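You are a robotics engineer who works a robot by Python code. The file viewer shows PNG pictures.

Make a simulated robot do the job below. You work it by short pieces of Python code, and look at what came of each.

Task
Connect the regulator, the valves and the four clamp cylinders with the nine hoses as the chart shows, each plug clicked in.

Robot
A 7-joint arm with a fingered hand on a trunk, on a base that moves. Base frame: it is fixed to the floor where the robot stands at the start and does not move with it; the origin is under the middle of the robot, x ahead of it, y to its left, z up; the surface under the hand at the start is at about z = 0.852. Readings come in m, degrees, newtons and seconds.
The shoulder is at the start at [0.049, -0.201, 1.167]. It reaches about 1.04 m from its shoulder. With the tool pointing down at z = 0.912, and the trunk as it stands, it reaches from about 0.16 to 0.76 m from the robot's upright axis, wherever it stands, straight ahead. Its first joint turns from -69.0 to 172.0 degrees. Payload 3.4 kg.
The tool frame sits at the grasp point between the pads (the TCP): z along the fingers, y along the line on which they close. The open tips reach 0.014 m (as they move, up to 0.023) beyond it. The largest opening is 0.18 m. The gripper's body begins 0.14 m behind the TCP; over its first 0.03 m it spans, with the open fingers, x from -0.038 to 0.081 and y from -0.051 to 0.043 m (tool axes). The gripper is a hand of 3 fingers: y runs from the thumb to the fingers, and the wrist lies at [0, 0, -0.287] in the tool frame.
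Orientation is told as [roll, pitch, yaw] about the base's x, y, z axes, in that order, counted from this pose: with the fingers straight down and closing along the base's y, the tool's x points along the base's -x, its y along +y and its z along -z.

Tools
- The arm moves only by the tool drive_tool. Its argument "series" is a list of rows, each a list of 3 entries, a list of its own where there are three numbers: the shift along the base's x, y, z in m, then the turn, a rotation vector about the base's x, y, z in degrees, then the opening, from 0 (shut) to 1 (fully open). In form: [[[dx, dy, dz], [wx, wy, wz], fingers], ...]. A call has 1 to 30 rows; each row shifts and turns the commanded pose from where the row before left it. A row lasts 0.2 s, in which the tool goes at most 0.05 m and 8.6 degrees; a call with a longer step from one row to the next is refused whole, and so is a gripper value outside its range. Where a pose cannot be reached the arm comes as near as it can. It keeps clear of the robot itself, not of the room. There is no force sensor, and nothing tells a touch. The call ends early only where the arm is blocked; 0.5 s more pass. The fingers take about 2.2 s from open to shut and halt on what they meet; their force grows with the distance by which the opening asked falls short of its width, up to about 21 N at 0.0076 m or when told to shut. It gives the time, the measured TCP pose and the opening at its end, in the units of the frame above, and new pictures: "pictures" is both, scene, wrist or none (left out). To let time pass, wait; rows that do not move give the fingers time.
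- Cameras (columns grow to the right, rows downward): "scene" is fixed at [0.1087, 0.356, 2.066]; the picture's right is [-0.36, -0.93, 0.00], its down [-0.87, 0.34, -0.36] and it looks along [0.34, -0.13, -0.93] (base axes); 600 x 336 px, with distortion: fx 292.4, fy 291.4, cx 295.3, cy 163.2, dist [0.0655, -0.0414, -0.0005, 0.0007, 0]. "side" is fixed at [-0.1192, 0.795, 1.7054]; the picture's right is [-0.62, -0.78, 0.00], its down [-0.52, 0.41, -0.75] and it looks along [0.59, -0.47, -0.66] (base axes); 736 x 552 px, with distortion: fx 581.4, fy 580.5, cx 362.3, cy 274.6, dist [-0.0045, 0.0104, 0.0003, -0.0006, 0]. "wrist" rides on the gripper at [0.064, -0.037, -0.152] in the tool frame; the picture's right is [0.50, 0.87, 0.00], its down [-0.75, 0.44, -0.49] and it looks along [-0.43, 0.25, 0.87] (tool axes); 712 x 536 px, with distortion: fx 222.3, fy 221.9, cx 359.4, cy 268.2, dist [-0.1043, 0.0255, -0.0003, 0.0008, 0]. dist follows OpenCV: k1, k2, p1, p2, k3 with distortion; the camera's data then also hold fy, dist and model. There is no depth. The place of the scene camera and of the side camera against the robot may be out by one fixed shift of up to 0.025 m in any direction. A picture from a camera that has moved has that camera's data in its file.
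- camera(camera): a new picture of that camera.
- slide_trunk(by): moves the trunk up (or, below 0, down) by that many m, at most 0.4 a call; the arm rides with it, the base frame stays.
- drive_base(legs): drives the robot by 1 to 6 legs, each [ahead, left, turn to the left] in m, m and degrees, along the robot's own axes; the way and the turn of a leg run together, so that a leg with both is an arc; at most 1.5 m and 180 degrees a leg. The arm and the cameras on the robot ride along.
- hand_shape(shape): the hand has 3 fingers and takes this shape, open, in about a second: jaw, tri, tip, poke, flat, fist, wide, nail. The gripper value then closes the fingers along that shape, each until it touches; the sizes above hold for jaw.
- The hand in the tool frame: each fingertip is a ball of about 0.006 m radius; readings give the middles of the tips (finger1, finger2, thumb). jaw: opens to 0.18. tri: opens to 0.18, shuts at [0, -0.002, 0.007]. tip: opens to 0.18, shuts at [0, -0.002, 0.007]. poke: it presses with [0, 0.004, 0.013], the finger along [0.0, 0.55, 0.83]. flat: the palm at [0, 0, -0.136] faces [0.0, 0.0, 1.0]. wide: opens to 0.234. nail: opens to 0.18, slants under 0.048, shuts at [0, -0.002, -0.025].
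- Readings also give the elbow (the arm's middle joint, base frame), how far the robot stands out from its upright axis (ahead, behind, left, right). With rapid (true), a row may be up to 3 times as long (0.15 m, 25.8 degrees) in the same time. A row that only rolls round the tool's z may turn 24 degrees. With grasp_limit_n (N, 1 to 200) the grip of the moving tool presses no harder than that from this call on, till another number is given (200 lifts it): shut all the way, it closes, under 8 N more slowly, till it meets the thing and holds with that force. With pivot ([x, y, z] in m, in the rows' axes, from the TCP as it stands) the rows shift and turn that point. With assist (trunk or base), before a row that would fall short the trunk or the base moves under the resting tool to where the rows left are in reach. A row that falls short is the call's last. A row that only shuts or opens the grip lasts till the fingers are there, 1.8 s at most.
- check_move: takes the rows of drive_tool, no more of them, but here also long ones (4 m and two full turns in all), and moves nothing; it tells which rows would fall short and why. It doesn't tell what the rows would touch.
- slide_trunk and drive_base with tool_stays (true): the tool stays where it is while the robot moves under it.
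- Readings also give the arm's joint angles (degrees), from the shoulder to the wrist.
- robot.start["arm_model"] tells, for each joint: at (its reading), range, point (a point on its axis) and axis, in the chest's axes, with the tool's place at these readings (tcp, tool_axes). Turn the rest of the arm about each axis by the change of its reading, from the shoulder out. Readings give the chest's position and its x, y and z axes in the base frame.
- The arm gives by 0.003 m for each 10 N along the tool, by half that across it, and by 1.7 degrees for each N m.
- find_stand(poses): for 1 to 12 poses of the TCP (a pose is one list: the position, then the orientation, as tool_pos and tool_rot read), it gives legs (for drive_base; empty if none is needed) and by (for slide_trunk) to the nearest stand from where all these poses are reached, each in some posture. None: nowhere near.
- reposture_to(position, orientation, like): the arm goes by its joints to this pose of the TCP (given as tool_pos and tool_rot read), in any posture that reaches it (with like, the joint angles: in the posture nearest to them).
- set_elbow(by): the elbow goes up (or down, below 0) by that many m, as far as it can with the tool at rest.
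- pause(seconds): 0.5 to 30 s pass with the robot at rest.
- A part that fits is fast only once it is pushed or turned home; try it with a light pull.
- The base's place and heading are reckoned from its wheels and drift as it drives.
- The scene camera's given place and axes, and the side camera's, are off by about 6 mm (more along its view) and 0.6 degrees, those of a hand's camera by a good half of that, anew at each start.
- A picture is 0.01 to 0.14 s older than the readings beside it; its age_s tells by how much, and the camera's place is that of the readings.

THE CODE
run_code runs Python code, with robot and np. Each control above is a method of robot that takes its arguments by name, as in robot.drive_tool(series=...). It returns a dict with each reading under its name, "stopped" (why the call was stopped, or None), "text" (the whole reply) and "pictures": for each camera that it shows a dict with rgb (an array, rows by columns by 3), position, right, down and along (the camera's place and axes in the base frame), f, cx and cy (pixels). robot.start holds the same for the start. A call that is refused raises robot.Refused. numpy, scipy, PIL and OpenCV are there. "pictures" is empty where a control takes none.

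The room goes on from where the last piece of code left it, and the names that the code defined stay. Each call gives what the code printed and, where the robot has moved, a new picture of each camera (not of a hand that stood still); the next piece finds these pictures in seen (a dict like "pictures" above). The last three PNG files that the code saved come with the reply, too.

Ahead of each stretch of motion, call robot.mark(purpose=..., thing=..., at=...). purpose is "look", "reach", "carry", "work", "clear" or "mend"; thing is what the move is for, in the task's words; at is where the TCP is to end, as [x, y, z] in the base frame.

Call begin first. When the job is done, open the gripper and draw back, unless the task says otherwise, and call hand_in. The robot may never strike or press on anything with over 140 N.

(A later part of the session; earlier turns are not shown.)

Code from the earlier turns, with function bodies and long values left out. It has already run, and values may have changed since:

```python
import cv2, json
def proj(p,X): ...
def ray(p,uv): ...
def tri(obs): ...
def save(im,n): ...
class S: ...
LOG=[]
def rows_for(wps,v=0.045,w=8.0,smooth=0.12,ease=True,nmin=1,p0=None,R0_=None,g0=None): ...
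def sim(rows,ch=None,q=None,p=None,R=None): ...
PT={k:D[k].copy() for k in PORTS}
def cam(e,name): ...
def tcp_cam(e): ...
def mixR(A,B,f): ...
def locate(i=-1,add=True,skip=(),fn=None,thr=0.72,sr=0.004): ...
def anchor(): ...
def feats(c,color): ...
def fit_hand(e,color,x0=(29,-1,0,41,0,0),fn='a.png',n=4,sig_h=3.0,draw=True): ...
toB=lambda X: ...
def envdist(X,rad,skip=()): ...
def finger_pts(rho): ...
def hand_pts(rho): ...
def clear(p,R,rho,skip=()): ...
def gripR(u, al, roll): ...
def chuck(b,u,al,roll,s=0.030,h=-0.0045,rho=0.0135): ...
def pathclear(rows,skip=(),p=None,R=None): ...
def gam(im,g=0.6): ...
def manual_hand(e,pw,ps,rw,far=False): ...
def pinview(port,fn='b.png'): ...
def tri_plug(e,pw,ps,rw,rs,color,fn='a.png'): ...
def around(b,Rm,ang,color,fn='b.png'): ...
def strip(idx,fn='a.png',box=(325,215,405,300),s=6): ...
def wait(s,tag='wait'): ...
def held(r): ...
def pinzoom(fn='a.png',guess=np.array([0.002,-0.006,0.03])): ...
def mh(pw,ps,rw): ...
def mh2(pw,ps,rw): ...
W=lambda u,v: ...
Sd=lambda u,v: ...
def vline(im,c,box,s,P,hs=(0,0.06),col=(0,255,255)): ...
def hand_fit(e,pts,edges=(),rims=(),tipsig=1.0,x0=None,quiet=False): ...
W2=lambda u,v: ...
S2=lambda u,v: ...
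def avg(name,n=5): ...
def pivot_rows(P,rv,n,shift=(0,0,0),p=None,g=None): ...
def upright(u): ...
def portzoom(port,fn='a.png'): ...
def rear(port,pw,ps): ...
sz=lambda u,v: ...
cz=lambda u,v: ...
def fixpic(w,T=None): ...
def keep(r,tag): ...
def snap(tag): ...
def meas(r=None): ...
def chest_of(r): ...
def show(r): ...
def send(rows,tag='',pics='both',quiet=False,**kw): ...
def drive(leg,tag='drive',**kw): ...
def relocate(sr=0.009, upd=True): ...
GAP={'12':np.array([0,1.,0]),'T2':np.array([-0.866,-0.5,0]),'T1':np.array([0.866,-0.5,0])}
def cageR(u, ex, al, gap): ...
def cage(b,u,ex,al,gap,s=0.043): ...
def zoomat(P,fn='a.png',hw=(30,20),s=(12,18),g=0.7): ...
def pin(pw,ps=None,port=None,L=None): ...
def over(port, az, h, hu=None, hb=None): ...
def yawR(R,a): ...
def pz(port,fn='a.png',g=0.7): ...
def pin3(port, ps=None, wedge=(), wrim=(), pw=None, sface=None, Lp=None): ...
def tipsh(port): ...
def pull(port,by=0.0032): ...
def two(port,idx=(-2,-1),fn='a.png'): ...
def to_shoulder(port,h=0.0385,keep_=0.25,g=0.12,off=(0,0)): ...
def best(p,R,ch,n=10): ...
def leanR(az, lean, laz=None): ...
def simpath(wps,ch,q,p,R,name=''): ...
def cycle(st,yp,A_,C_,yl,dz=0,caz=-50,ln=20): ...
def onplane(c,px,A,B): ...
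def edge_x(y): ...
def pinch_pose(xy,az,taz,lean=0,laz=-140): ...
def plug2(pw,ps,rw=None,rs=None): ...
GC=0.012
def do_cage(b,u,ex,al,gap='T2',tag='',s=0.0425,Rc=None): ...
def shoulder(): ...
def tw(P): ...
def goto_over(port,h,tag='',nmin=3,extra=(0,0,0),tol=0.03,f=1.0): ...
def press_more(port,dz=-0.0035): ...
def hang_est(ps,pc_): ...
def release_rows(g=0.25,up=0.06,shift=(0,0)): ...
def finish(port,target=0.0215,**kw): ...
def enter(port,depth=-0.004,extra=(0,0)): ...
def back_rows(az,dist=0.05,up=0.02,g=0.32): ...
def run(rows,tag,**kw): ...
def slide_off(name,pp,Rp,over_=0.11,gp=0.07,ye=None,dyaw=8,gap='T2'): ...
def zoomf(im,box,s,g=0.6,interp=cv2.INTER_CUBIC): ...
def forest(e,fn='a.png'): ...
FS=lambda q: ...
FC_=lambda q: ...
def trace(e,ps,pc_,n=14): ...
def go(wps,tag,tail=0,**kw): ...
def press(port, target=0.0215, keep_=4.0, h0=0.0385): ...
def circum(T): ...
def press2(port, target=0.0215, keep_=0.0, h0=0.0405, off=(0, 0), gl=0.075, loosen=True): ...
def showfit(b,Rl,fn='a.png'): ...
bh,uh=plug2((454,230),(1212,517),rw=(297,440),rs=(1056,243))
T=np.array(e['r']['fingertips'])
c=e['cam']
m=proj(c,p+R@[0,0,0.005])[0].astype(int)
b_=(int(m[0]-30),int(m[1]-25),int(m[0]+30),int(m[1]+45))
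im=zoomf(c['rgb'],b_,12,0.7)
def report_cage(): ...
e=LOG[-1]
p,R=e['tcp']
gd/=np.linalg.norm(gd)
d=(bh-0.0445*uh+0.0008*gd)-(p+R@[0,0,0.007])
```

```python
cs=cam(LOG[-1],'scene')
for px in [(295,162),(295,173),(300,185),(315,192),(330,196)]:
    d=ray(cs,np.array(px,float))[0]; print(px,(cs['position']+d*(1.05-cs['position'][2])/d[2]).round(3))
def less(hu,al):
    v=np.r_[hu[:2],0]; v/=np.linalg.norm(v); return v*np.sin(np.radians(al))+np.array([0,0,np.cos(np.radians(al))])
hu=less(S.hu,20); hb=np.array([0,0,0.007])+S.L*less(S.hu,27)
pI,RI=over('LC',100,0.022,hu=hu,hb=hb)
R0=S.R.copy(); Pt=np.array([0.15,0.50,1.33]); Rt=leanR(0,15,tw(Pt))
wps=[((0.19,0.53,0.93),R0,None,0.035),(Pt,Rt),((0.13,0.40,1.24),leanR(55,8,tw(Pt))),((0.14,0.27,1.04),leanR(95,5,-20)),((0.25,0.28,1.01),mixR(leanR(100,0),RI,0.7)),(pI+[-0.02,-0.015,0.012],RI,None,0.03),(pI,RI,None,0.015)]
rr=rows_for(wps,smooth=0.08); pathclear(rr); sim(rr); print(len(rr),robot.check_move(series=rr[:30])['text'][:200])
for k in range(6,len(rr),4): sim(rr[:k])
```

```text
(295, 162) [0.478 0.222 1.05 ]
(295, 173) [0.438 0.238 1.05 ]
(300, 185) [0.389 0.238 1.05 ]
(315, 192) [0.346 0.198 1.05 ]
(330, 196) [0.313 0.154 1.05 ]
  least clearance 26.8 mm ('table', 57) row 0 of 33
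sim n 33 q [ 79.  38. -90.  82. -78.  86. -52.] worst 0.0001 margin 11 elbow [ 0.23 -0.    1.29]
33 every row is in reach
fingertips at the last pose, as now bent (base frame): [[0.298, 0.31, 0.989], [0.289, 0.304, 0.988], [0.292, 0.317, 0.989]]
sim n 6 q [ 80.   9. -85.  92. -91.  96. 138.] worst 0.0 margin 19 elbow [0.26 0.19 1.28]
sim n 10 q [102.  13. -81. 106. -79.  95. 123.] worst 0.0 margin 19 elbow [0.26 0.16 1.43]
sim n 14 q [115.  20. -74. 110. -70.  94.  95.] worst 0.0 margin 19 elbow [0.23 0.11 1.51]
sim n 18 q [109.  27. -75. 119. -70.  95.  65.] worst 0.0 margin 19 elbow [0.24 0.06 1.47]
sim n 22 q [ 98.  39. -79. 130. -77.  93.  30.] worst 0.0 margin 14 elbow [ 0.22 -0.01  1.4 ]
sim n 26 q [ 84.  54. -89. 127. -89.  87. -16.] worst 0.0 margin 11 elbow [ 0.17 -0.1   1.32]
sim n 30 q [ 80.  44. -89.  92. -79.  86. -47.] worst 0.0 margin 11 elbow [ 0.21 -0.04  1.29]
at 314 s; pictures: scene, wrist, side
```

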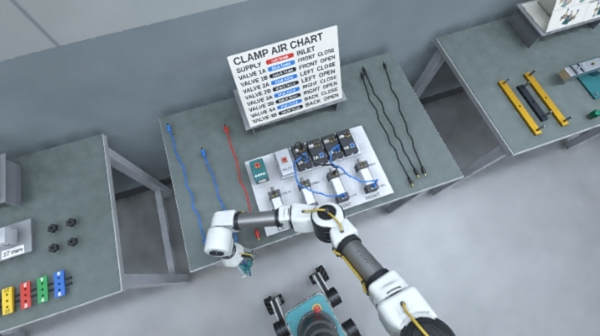

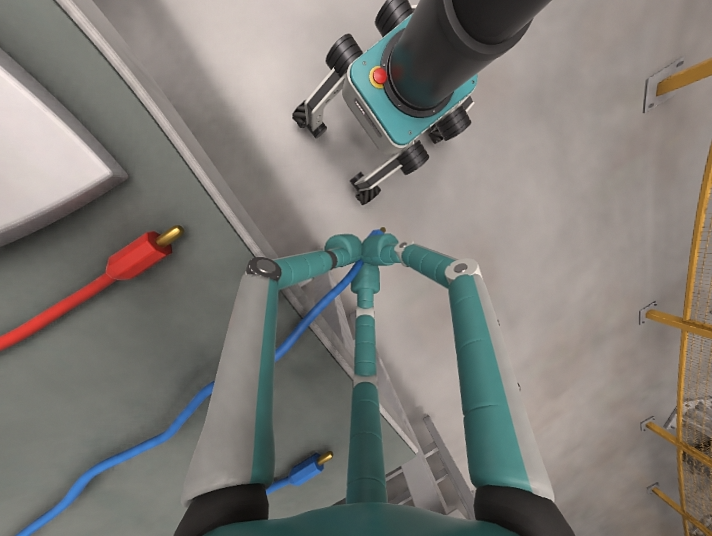

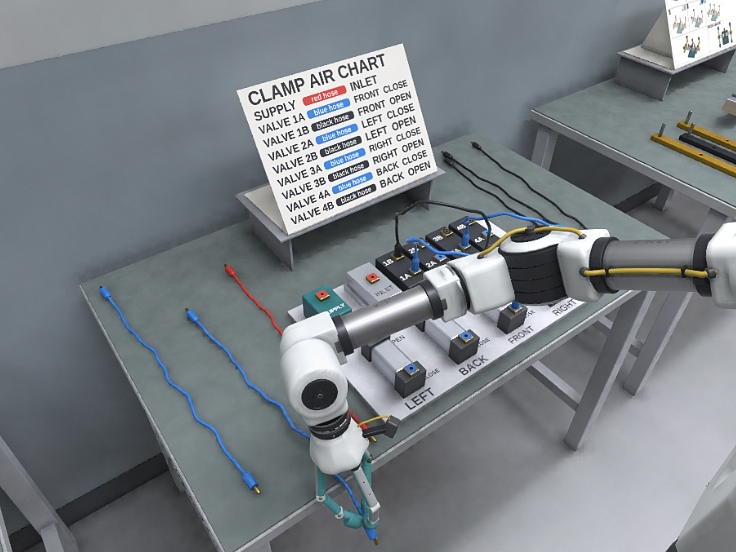

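```python
Pt=np.array([0.15,0.525,1.335]); Rt=leanR(0,15,tw(Pt))
robot.mark(purpose='carry',thing='third blue hose to LEFT CLOSE',at=pI.tolist())
go([((0.19,0.535,0.93),R0,None,0.035),(Pt,Rt)],'top b3',smooth=0.08); report_cage()
```

```text
least clearance 26.5 mm ('table', 57) row 0 of 14
sim n 14 q [116.  14. -74. 104. -71.  94. 102.] worst 0.0 margin 19 elbow [0.23 0.14 1.52]
t 318.6 stop None pos [0.1465 0.5246 1.3318] err [-3.5 -0.4 -3.2] rot [-21.1  -6.1  25.8] w 0.0001 q [114, 12, -70, 104, -73, 98, 105] tips [[3.1, 3.2, 6.0], [-6.3, 5.8, 9.0], [-0.4, -6.2, 8.6]]
  tips [[3.1, 3.2, 6.0], [-6.3, 5.8, 9.0], [-0.4, -6.2, 8.6]] circ [-2.8  0.1] 6.7
at 319 s; pictures: scene, wrist, side
```

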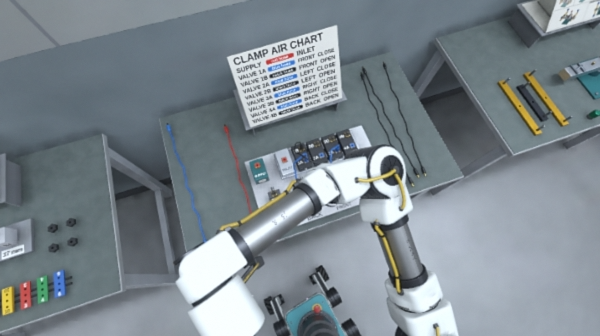

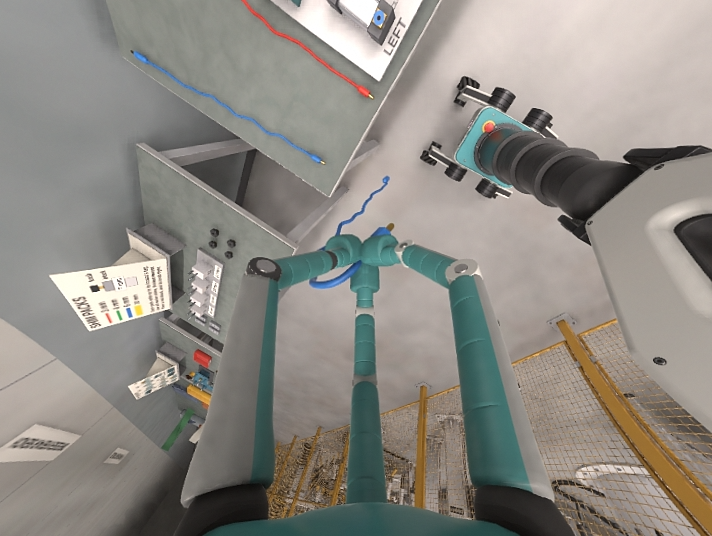

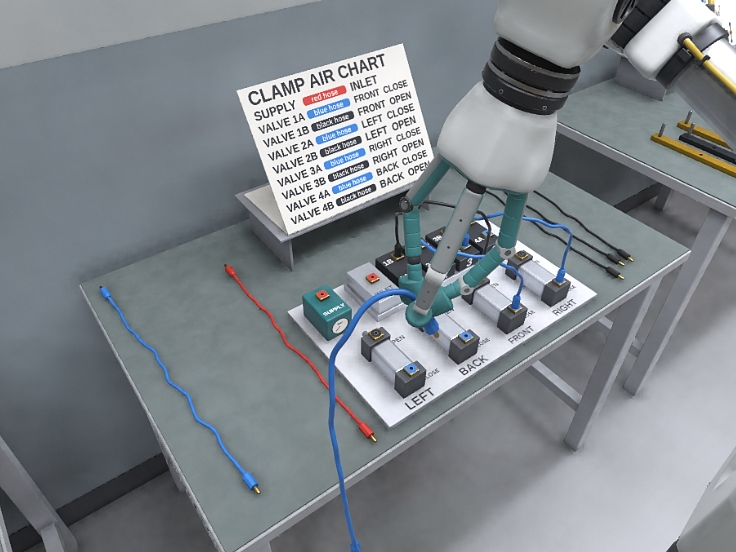

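```python
e=LOG[-1]; p,R=e['tcp']; zoomat(p+R@[0.005,0.005,0.02],hw=(40,45),s=(9,8))
```

```text
at 319 s; pictures: a.png
```

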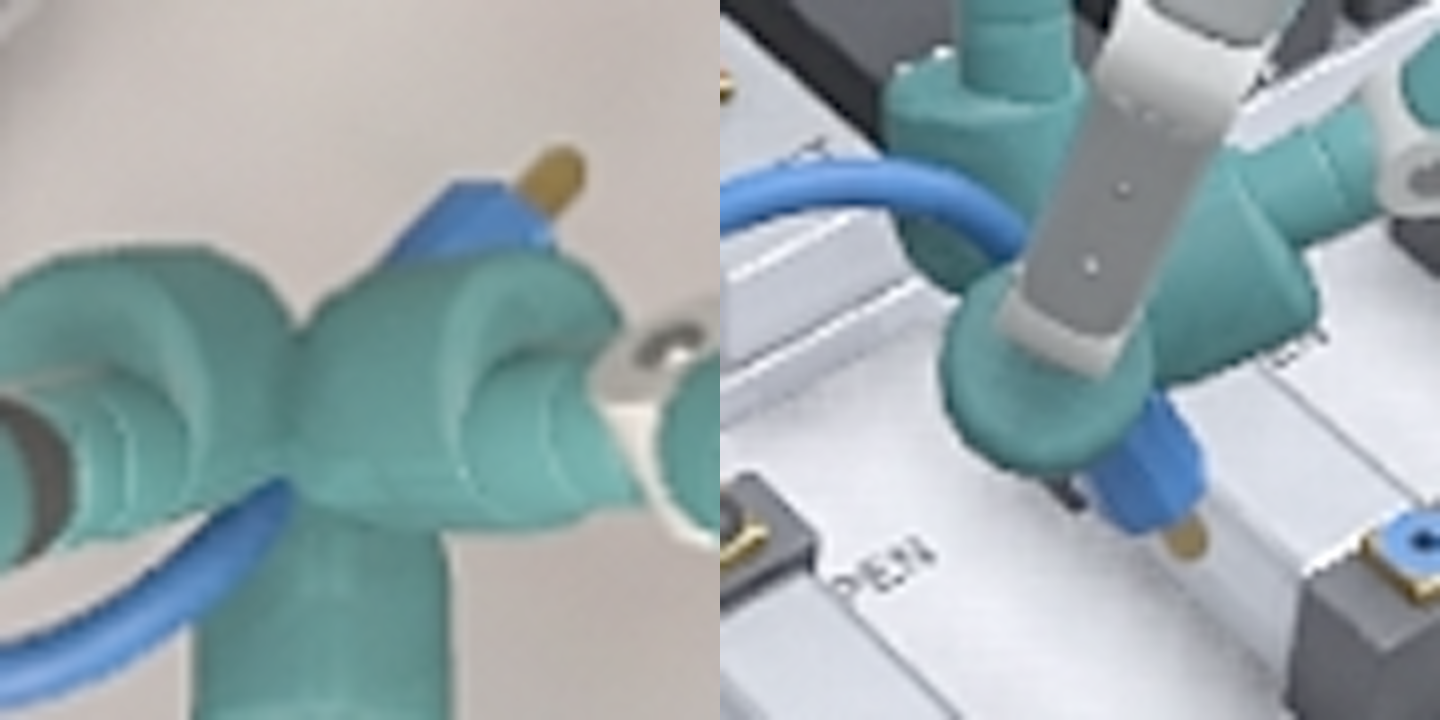

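```python
A=pin((560,172),(1187,538))
e=LOG[-1]; p,R=e['tcp']
S.az0,S.pit0=240,50
X,rr_=tri([(e['cam'],W2(150,610)),(cam(e,'side'),S2(900,185))]); print(R.T@(X-p)*1e3,rr_)
X,rr_=tri([(e['cam'],W2(275,495)),(cam(e,'side'),S2(1020,245))]); print(R.T@(X-p)*1e3,rr_)
```

```text
hb [24.4 17.1 46.4] L 48.8 hu [0.511 0.341 0.789] alpha 37.9 res [[0.0, -0.0], [-0.0, -0.0]] axis [-0.207 -0.327 -0.922] 
[-17.2732  -9.1852  -2.9349] [array([-5.2,  0.2]), array([4. , 2.2])]
[-4.1292 -2.0822  3.6194] [array([-2.5,  0. ]), array([2. , 0.9])]
at 319 s; pictures: none, as the robot has not moved
```

```python
hu=less(S.hu,29); hb=np.array([0,0,0.007])+S.L*less(S.hu,36)
pI,RI=over('LC',100,0.022,hu=hu,hb=hb); print(pI,RI[:,2])
wps=[((0.13,0.40,1.24),leanR(55,8,tw(Pt))),((0.14,0.28,1.05),leanR(95,8,-20)),((0.26,0.29,1.01),mixR(leanR(100,0),RI,0.75)),(pI+[-0.02,-0.012,0.012],RI,None,0.03),(pI,RI,None,0.015)]
go(wps,'above LC',tail=1,smooth=0.08); locate(skip=('LC',)); pz('LC'); print((np.array(S.r['fingertips'])*1e3).round(1).tolist())
```

```text
[0.333  0.3365 0.9829] [-0.4549  0.1676 -0.8746]
  least clearance 58.2 mm ('pLC', 0) row 19 of 20
sim n 20 q [ 78.  34. -90.  71. -71.  92. -60.] worst 0.0001 margin 13 elbow [0.24 0.02 1.27]
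t 327.6 stop None pos [0.3303 0.336  0.9811] err [-2.7 -0.5 -1.8] rot [ 16.1 -20.7  21.3] w 0.0001 q [71, 33, -78, 72, -80, 98, -58] tips [[2.3, 4.9, 5.4], [-7.0, 3.5, 9.1], [-0.4, -6.2, 8.6]]
  located with ['LO', 'BO'] res 0.06 tcp-S.p [-1.3 -0.5 -1.7] rot [-0.1   0.18  0.21]
  predicted ball px [544 242]  predicted ball px [1062  456]
[[2.3, 4.9, 5.4], [-7.0, 3.5, 9.1], [-0.4, -6.2, 8.6]]
at 328 s; pictures: scene, wrist, side, a.png
```

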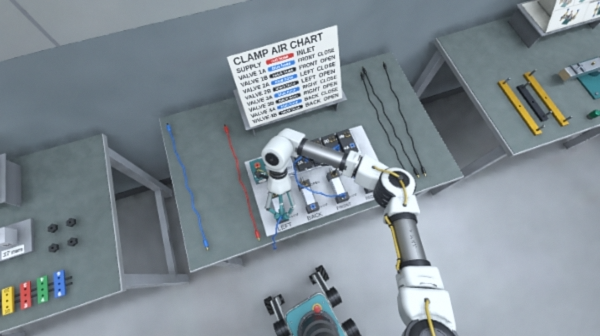

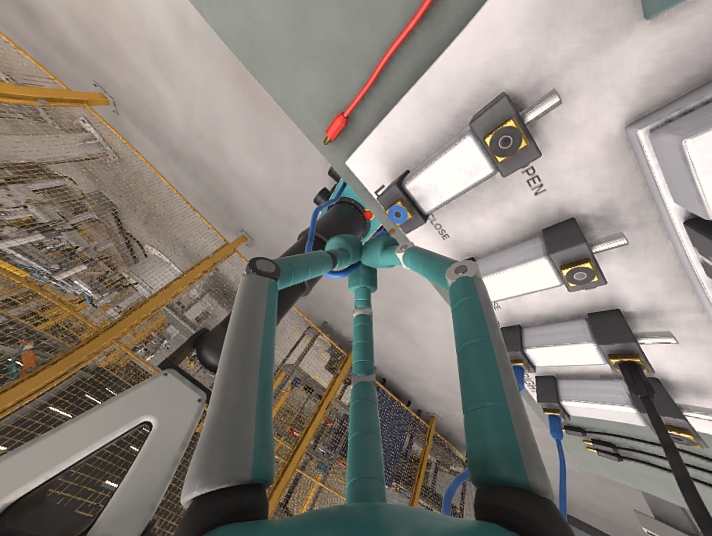

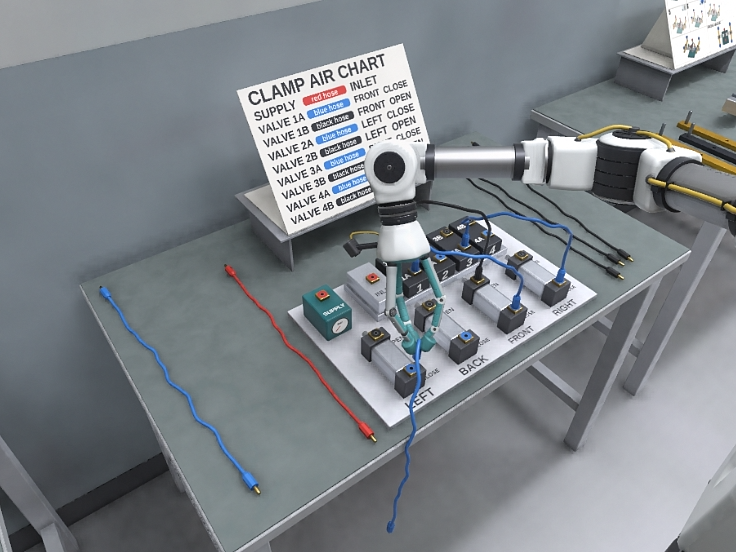

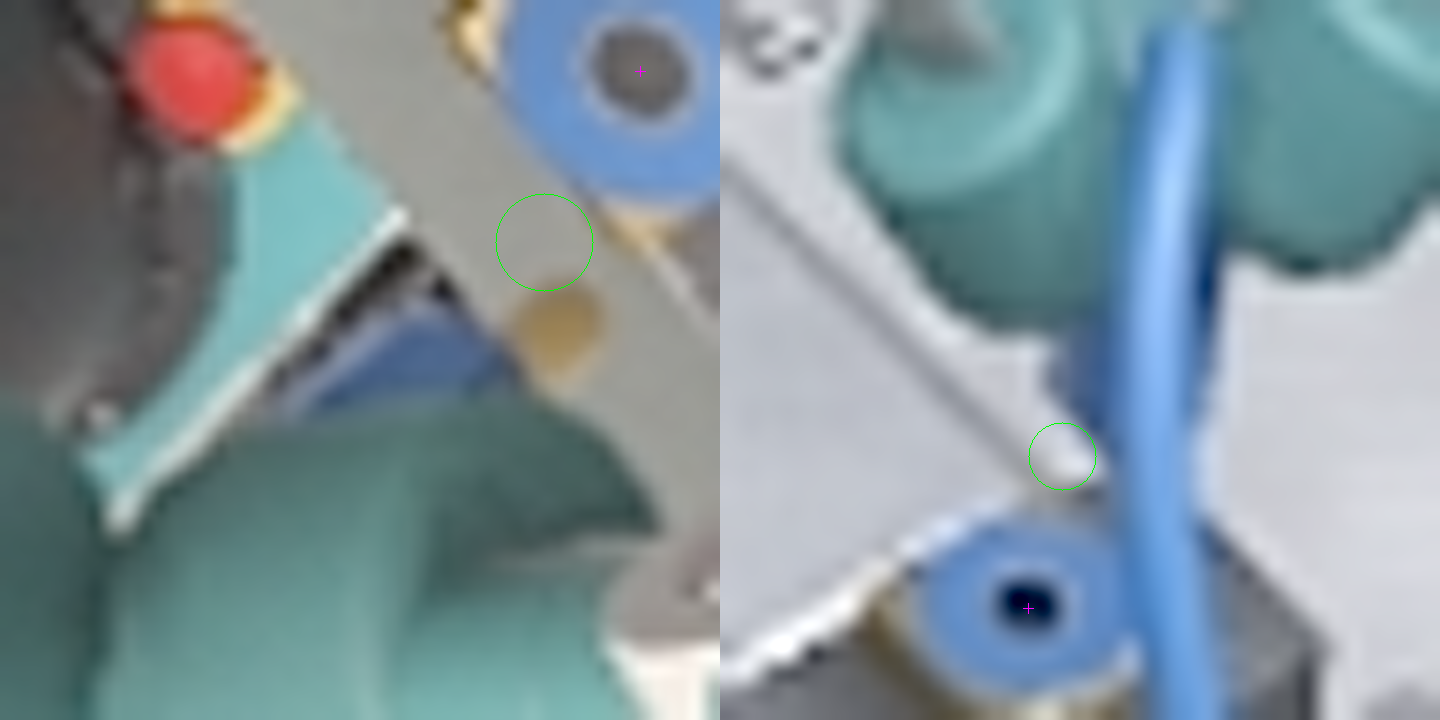

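```python
L0=S.L
pin3('LC',pw=(562,326),wedge=[(330,385)],Lp=L0)
e=LOG[-1]; p,R=e['tcp']; cs=cam(e,'side'); B=p+R@S.hb; u=R@S.hu
for s_ in (0,0.012,0.03): print((proj(cs,B-s_*u)[0]+.5-S.bx[1][:2])*20+[720,0])
print(0.0069*cs['f']/((B-cs['position'])@cs['along'])*20)
```

```text
hb [20.4 21.3 46.3] L 48.9 alpha 37.3 axis [ 0.087 -0.15  -0.985] ball-port [-3.5 -6.6 20.5] sd [1.03 0.43 1.31] res [-0.2, 0.6, 0.1, 0.4, 0.5, -1.0]
[1127.6819  443.0568]
[1129.4401  370.6095]
[1132.1389  259.3383]
80.46452419251514
at 328 s; pictures: none, as the robot has not moved
```

```python
goto_over('LC',0.006,f=0.45)
```

```text
t 333.0 stop None pos [0.3362 0.3385 0.9655] err [-1.2 -0.5 -1.5] rot [ 17.4 -22.3  18.9] w 0.0001 q [68, 33, -77, 68, -78, 97, -63] tips [[2.3, 3.9, 4.6], [-6.6, 4.7, 8.3], [0.0, -5.3, 8.3]]
  located with ['LO', 'BO'] res 0.05 tcp-S.p [ 0.1 -1.  -0.4] rot [ 0.19 -0.02  0.04]
  ball-port [ 0.1 -0.8  5.6] axis [ 0.049 -0.079 -0.996]
  predicted ball px [549 269]  predicted ball px [1098  461]
at 333 s; pictures: scene, wrist, side, a.png
```

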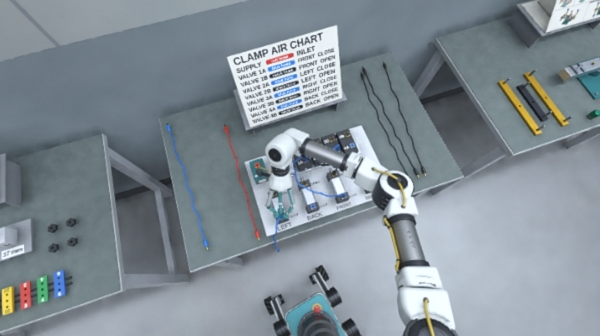

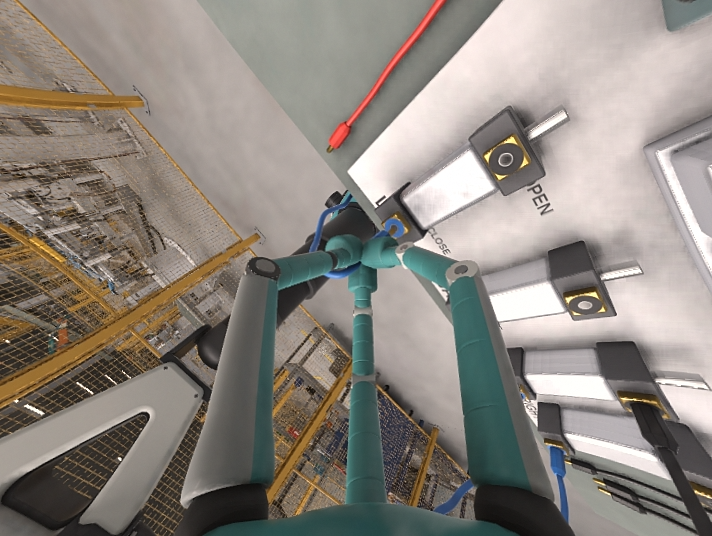

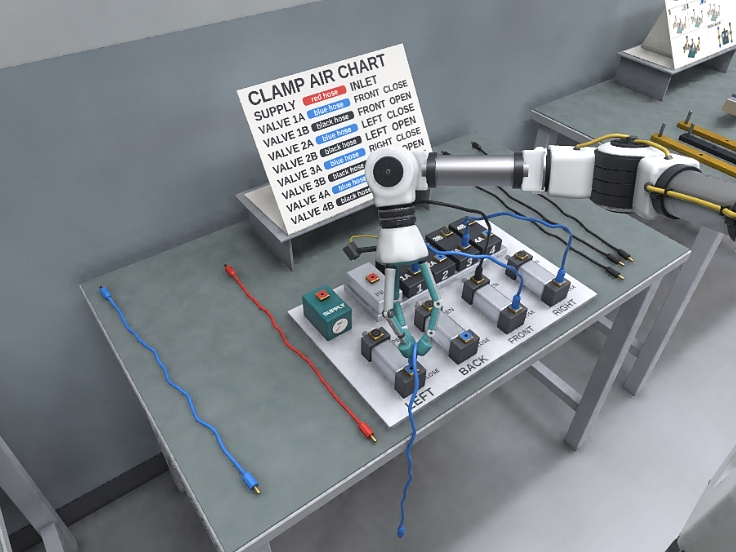

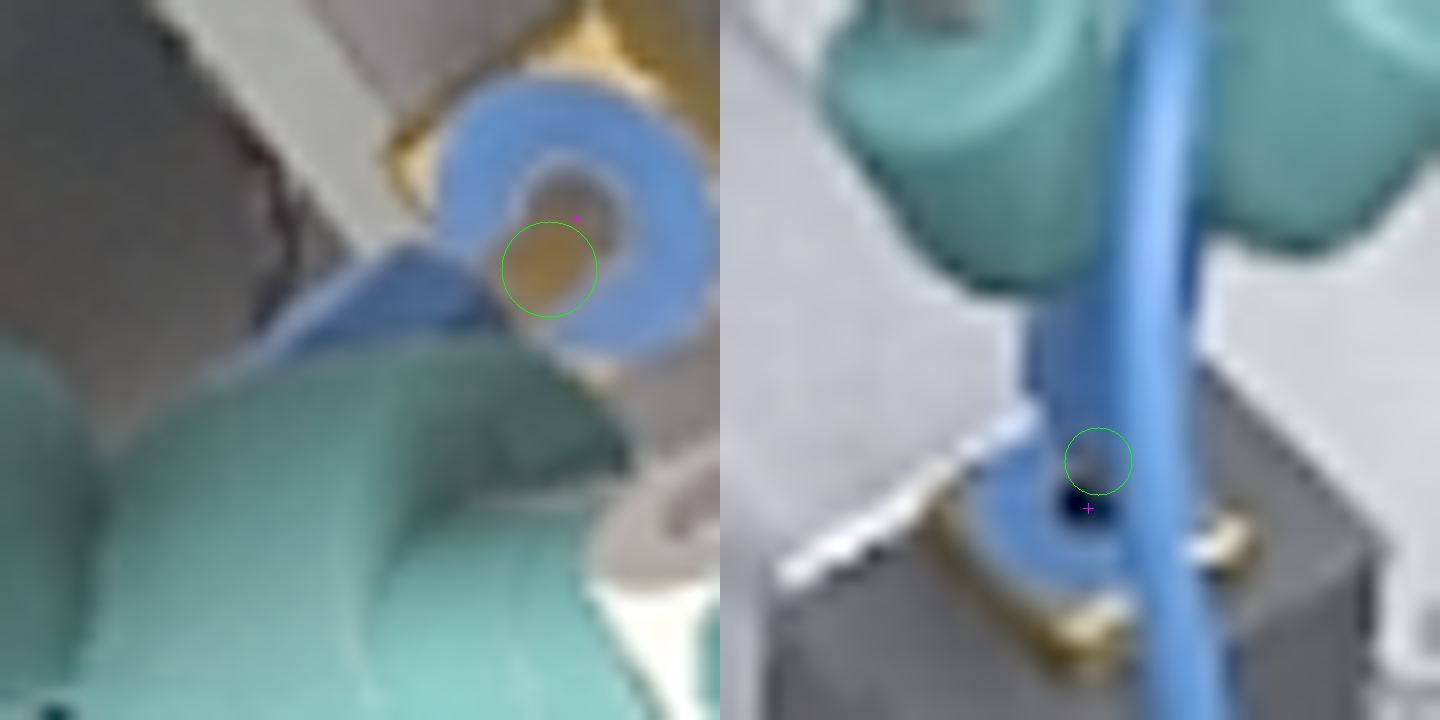

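```python
robot.mark(purpose='work',thing='press blue plug into LEFT CLOSE',at=(PT['LC']+[0,0,0.038]).tolist())
give=enter('LC',depth=-0.006); pz('LC'); print(tipsh('LC'))
```

```text
located with ['LO', 'BO'] res 0.07 tcp-S.p [ 1.2 -1.2  3.2] rot [ 0.02  0.06 -0.04]
  entered: ball-port [ 1.1 -1.2 -2.8] give 3.2
  predicted ball px [549 269]  predicted ball px [1088  454]
  predicted ball px [549 269]  predicted ball px [1088  454]
[-0.3607  3.5029 46.0449]
at 336 s; pictures: scene, wrist, side, b.png, a.png
```

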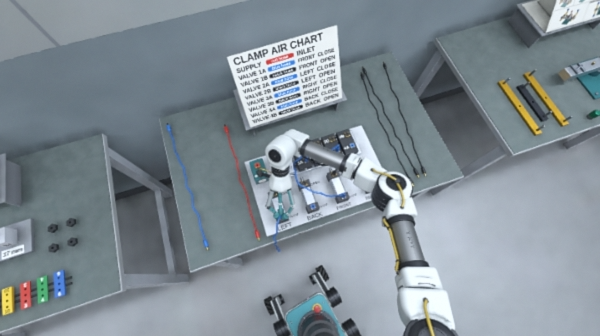

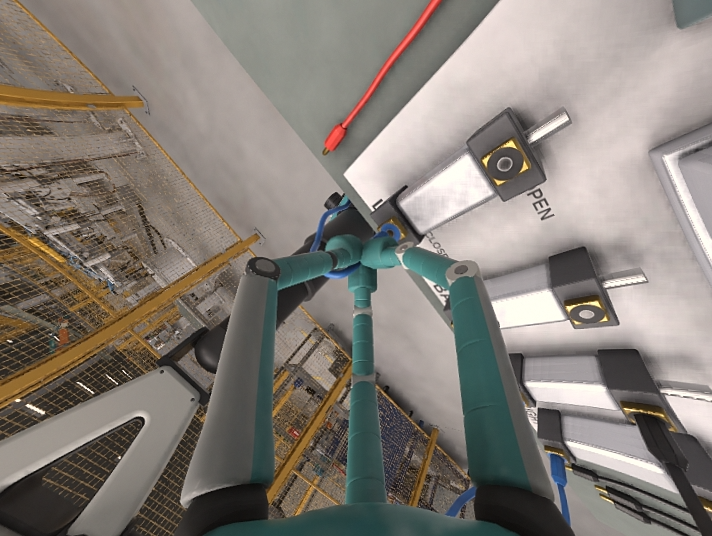

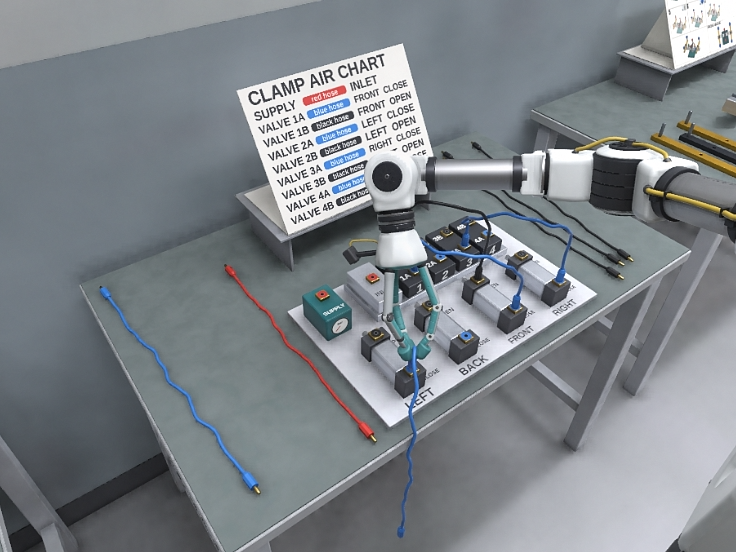

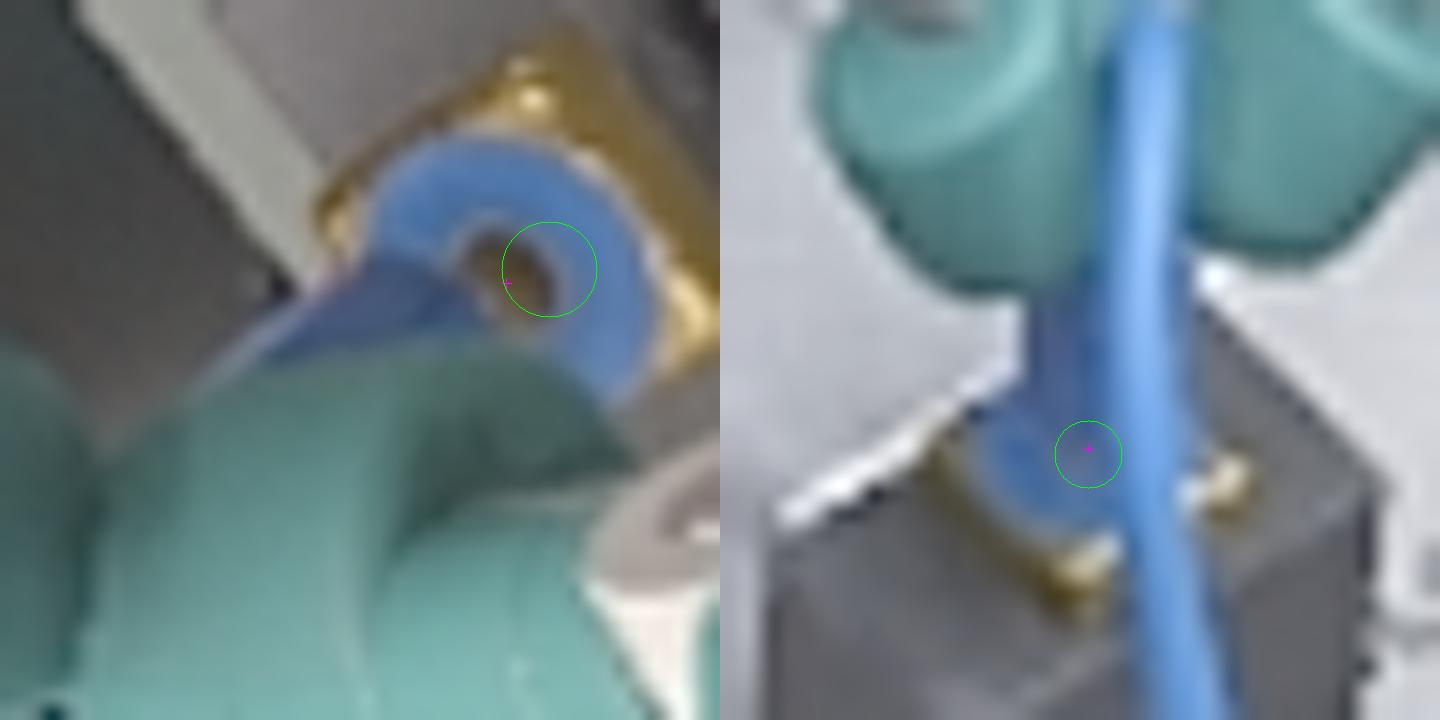

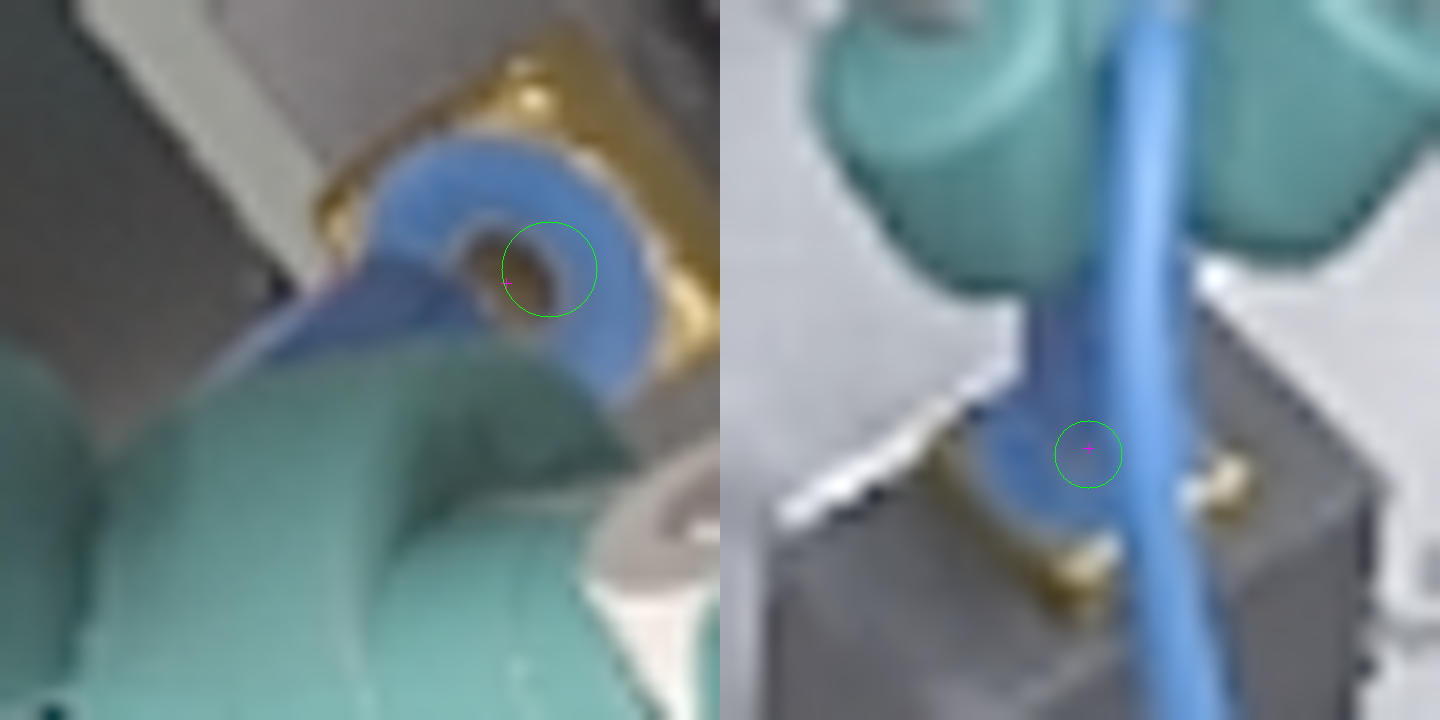

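```python
send([[[0.0013,-0.004,0.0005],[0,0,0],S.g],[[0,0,-0.002],[0,0,0],S.g]],'straighten LC',quiet=True); locate(skip=('LC',)); pz('LC'); print(tipsh('LC'))
```

```text
located with ['LO', 'BO'] res 0.09 tcp-S.p [0.5 0.  4.2] rot [ 0.12  0.04 -0.01]
  predicted ball px [549 269]  predicted ball px [1085  458]
[ 0.3074  0.8012 45.5417]
at 338 s; pictures: scene, wrist, side, a.png
```

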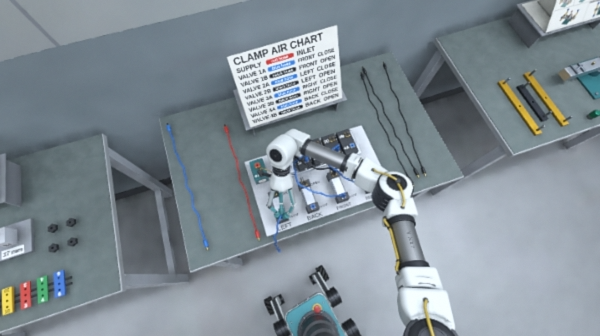

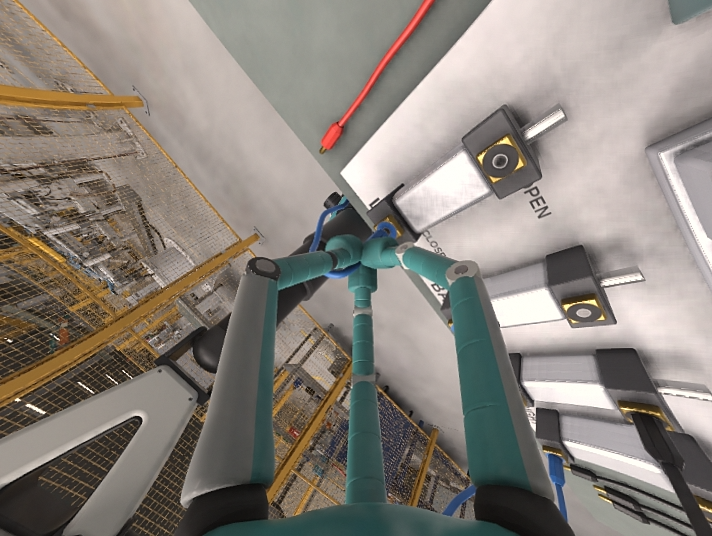

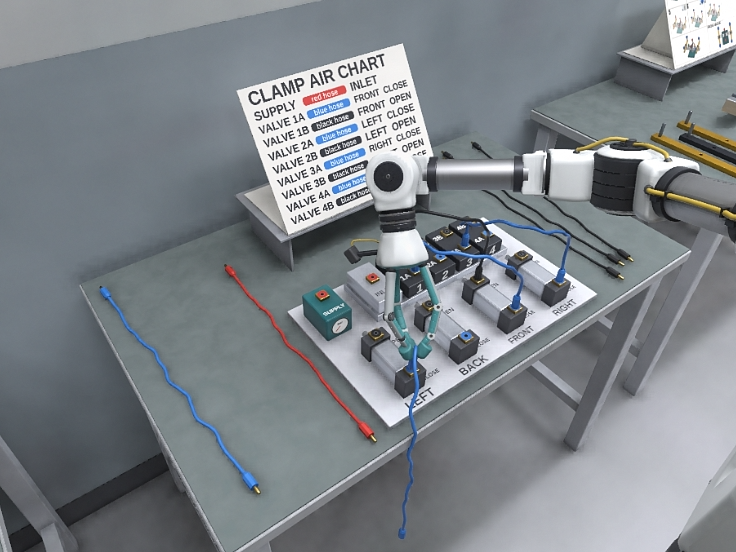

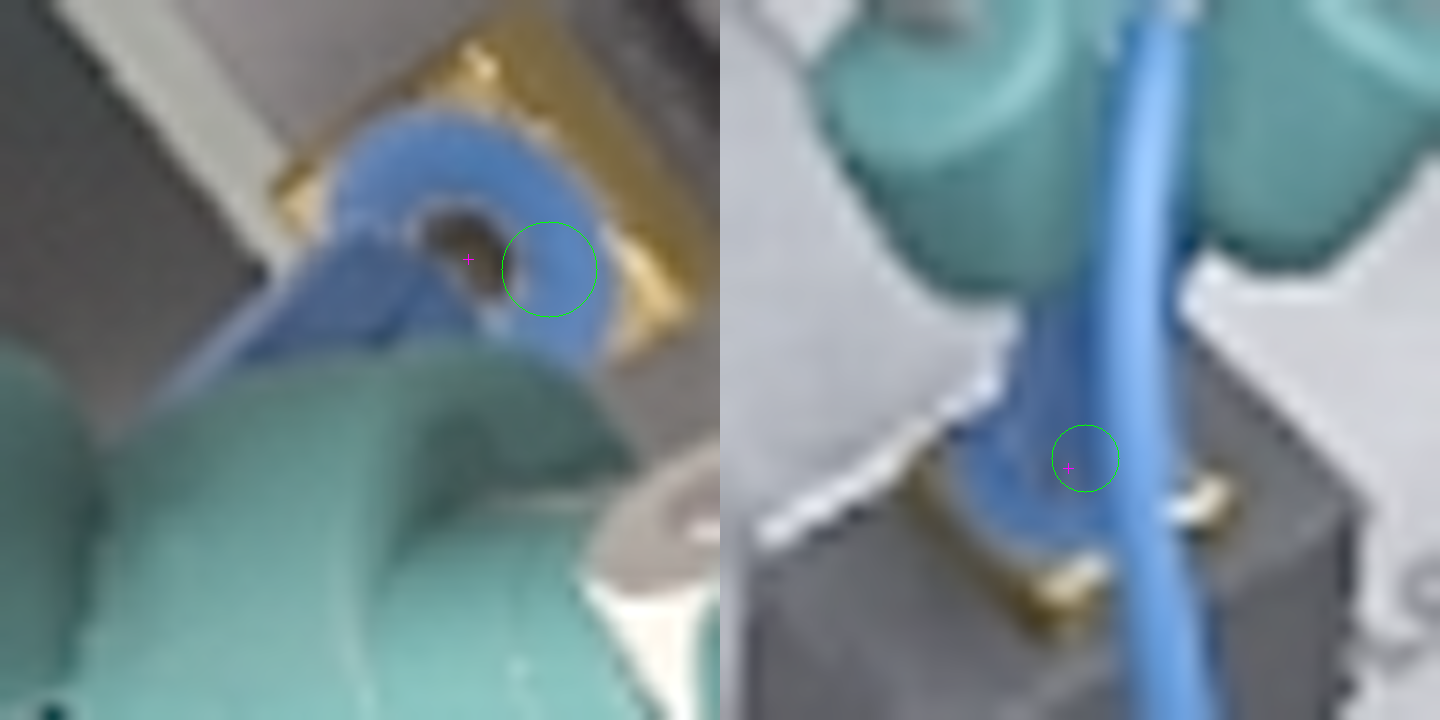

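```python
def overlay(port,hs=(0.005,0.009),u=(0,0,-1.),fn='a.png',i=-1):
    e=LOG[i]; out=[]; S.bx=[]; u=np.array(u,float); u/=np.linalg.norm(u); a=np.cross(u,[0,1.,0]); a/=np.linalg.norm(a); b_2=np.cross(u,a); th=np.linspace(0,2*np.pi,40)
    for c,hw,s_ in ((e['cam'],24,15),(cam(e,'side'),18,20)):
        m=proj(c,PT[port]+[0,0,0.016])[0].astype(int); b_=(int(m[0]-hw),int(m[1]-hw),int(m[0]+hw),int(m[1]+hw)); S.bx.append((b_[0],b_[1],s_)); im=zoomf(c['rgb'],b_,s_,0.6)
        for h,col in zip(hs,((255,255,0),(255,0,255),(0,255,0))):
            for t,r_ in ((0,0.0069),(0.024,0.0069)):
                ring=PT[port]-u*(h+t)+r_*(np.outer(np.cos(th),a)+np.outer(np.sin(th),b_2))
                for k in np.round((proj(c,ring)+.5-b_[:2])*s_-.5).astype(int): cv2.circle(im,(int(k[0]),int(k[1])),1,col,-1)
        out.append(im)
    save(np.hstack(out),fn)
overlay('LC'); print((np.array(S.r['fingertips'])*1e3).round(1).tolist()); e=LOG[-1]; p,R=e['tcp']; print(((np.array(e['r']['fingertips'])@R.T+p-PT['LC'])*1e3).round(1)); print(clear(p,R,0.012))
```

```text
[[2.3, 3.9, 4.6], [-7.1, 3.7, 9.0], [0.0, -5.3, 8.3]]
[[ 4.1 -2.7 45.3]
 [-6.2 -4.3 45.6]
 [-1.2  6.  46.3]]
(np.float64(0.03269865610732509), 'pLC', 0)
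at 338 s; pictures: a.png
```

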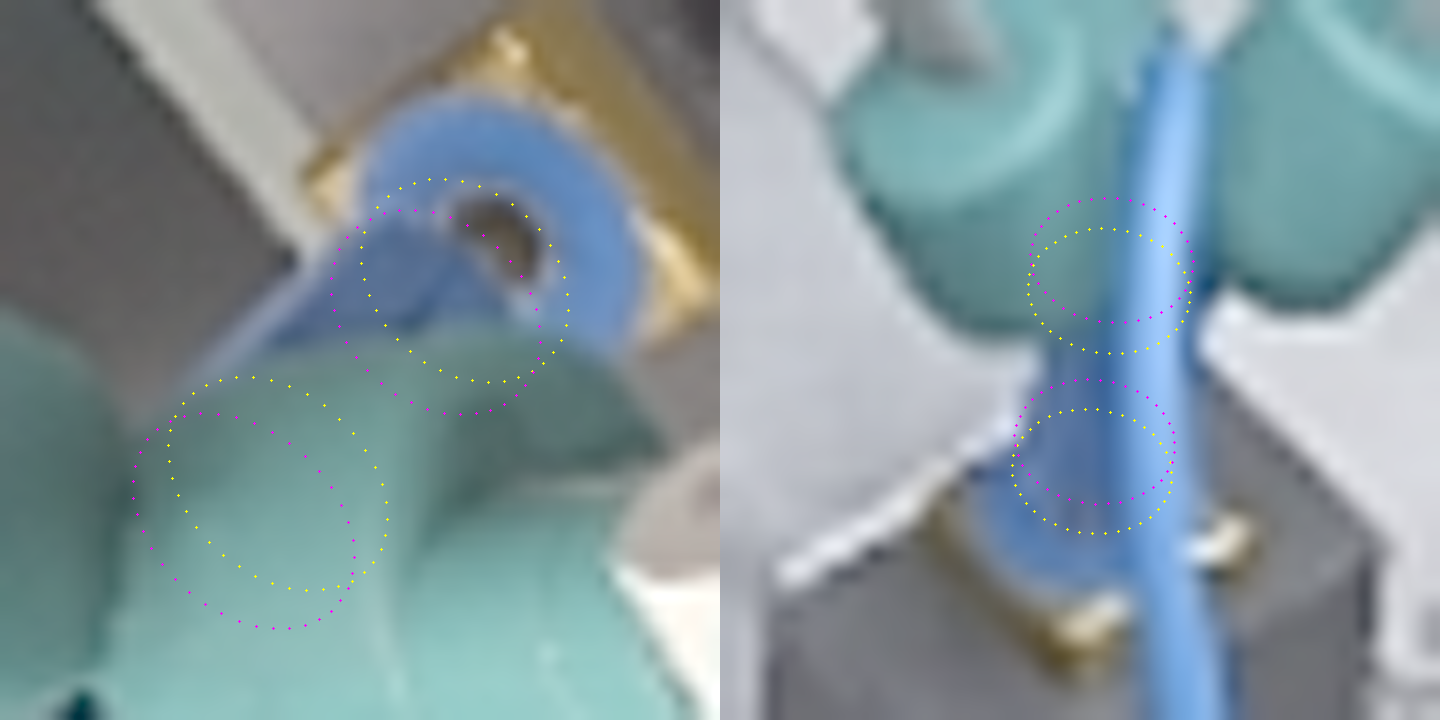

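```python
def stand_up(port,h0=0.042,gl=0.042,off=(0,0),pics='both',w=6):
    # loosen just so far that the hose stays caged; turn the hand upright, centred on the port
    e=LOG[-1]; p,R=e['tcp']; c=p+R@[0,0,0.007]; rv=upright(R[:,2]); n=max(1,int(np.ceil(np.linalg.norm(rv)/w)))
    un=np.array([0,0,max(0,p[2]-S.p[2]-0.0005)]); rows=[[un.tolist(),[0,0,0],gl]] if un[2]>0.001 else []
    un=un*len(rows); sh=np.r_[PT[port][:2]+off-c[:2]-(S.p-p)[:2]*0.5,PT[port][2]+h0-(c[2]+S.p[2]+un[2]-p[2])]
    rows+=pivot_rows(c,rv,n,shift=sh,p=p,g=gl)
    send(rows,'upright '+port,quiet=True,pics=pics); locate(skip=(port,)); p,R=LOG[-1]['tcp']; T=np.array(S.r['fingertips']); cc,rr=circum(T)
    print('  upright: tips',tipsh(port).round(1),'z',R[:,2].round(3),'circ',(cc*1e3).round(1),round(rr*1e3,1))
def push(port,target=0.0215,off=(0,0),step=0.004):
    c=tipsh(port)*1e-3; p,R=LOG[-1]['tcp']; lat=np.array(off)-c[:2]; lat=lat*(np.linalg.norm(lat)>0.0007)*0.8
    rows=[[[lat[0],lat[1],0],[0,0,0],S.g]]*int(np.any(lat!=0))+[[[0,0,0],[0,0,0],0.005]]
    dz=target-(c[2]+S.p[2]-p[2]); n=max(2,int(np.ceil(-dz/step)))
    rows+=[[[-off[0]/n,-off[1]/n,dz/n],[0,0,0],0.005]]*n
    send(rows,'press '+port,quiet=True); locate(skip=(port,)); p,R=LOG[-1]['tcp']; S.defl=p[2]-S.p[2]; S.h0=tipsh(port)[2]
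    T=np.array(S.r['fingertips']); cc,rr=circum(T); print('  pressed: tips',tipsh(port).round(1),'give %.1f mm'%(S.defl*1e3),'tips',(T*1e3).round(1).tolist(),'circ',(cc*1e3).round(1),round(rr*1e3,1)); return S.h0,S.defl
stand_up('LC'); overlay('LC')
```

```text
located with ['INL', '2A', 'LO', 'BO', 'BC'] res 0.16 tcp-S.p [ 0.3 -0.6  2.1] rot [ 0.3   0.04 -0.05]
  upright: tips [ 0.  -0.6 44.1] z [ 0.     0.003 -1.   ] circ [-3.3 -2.1] 7.6
at 342 s; pictures: scene, wrist, side, a.png
```

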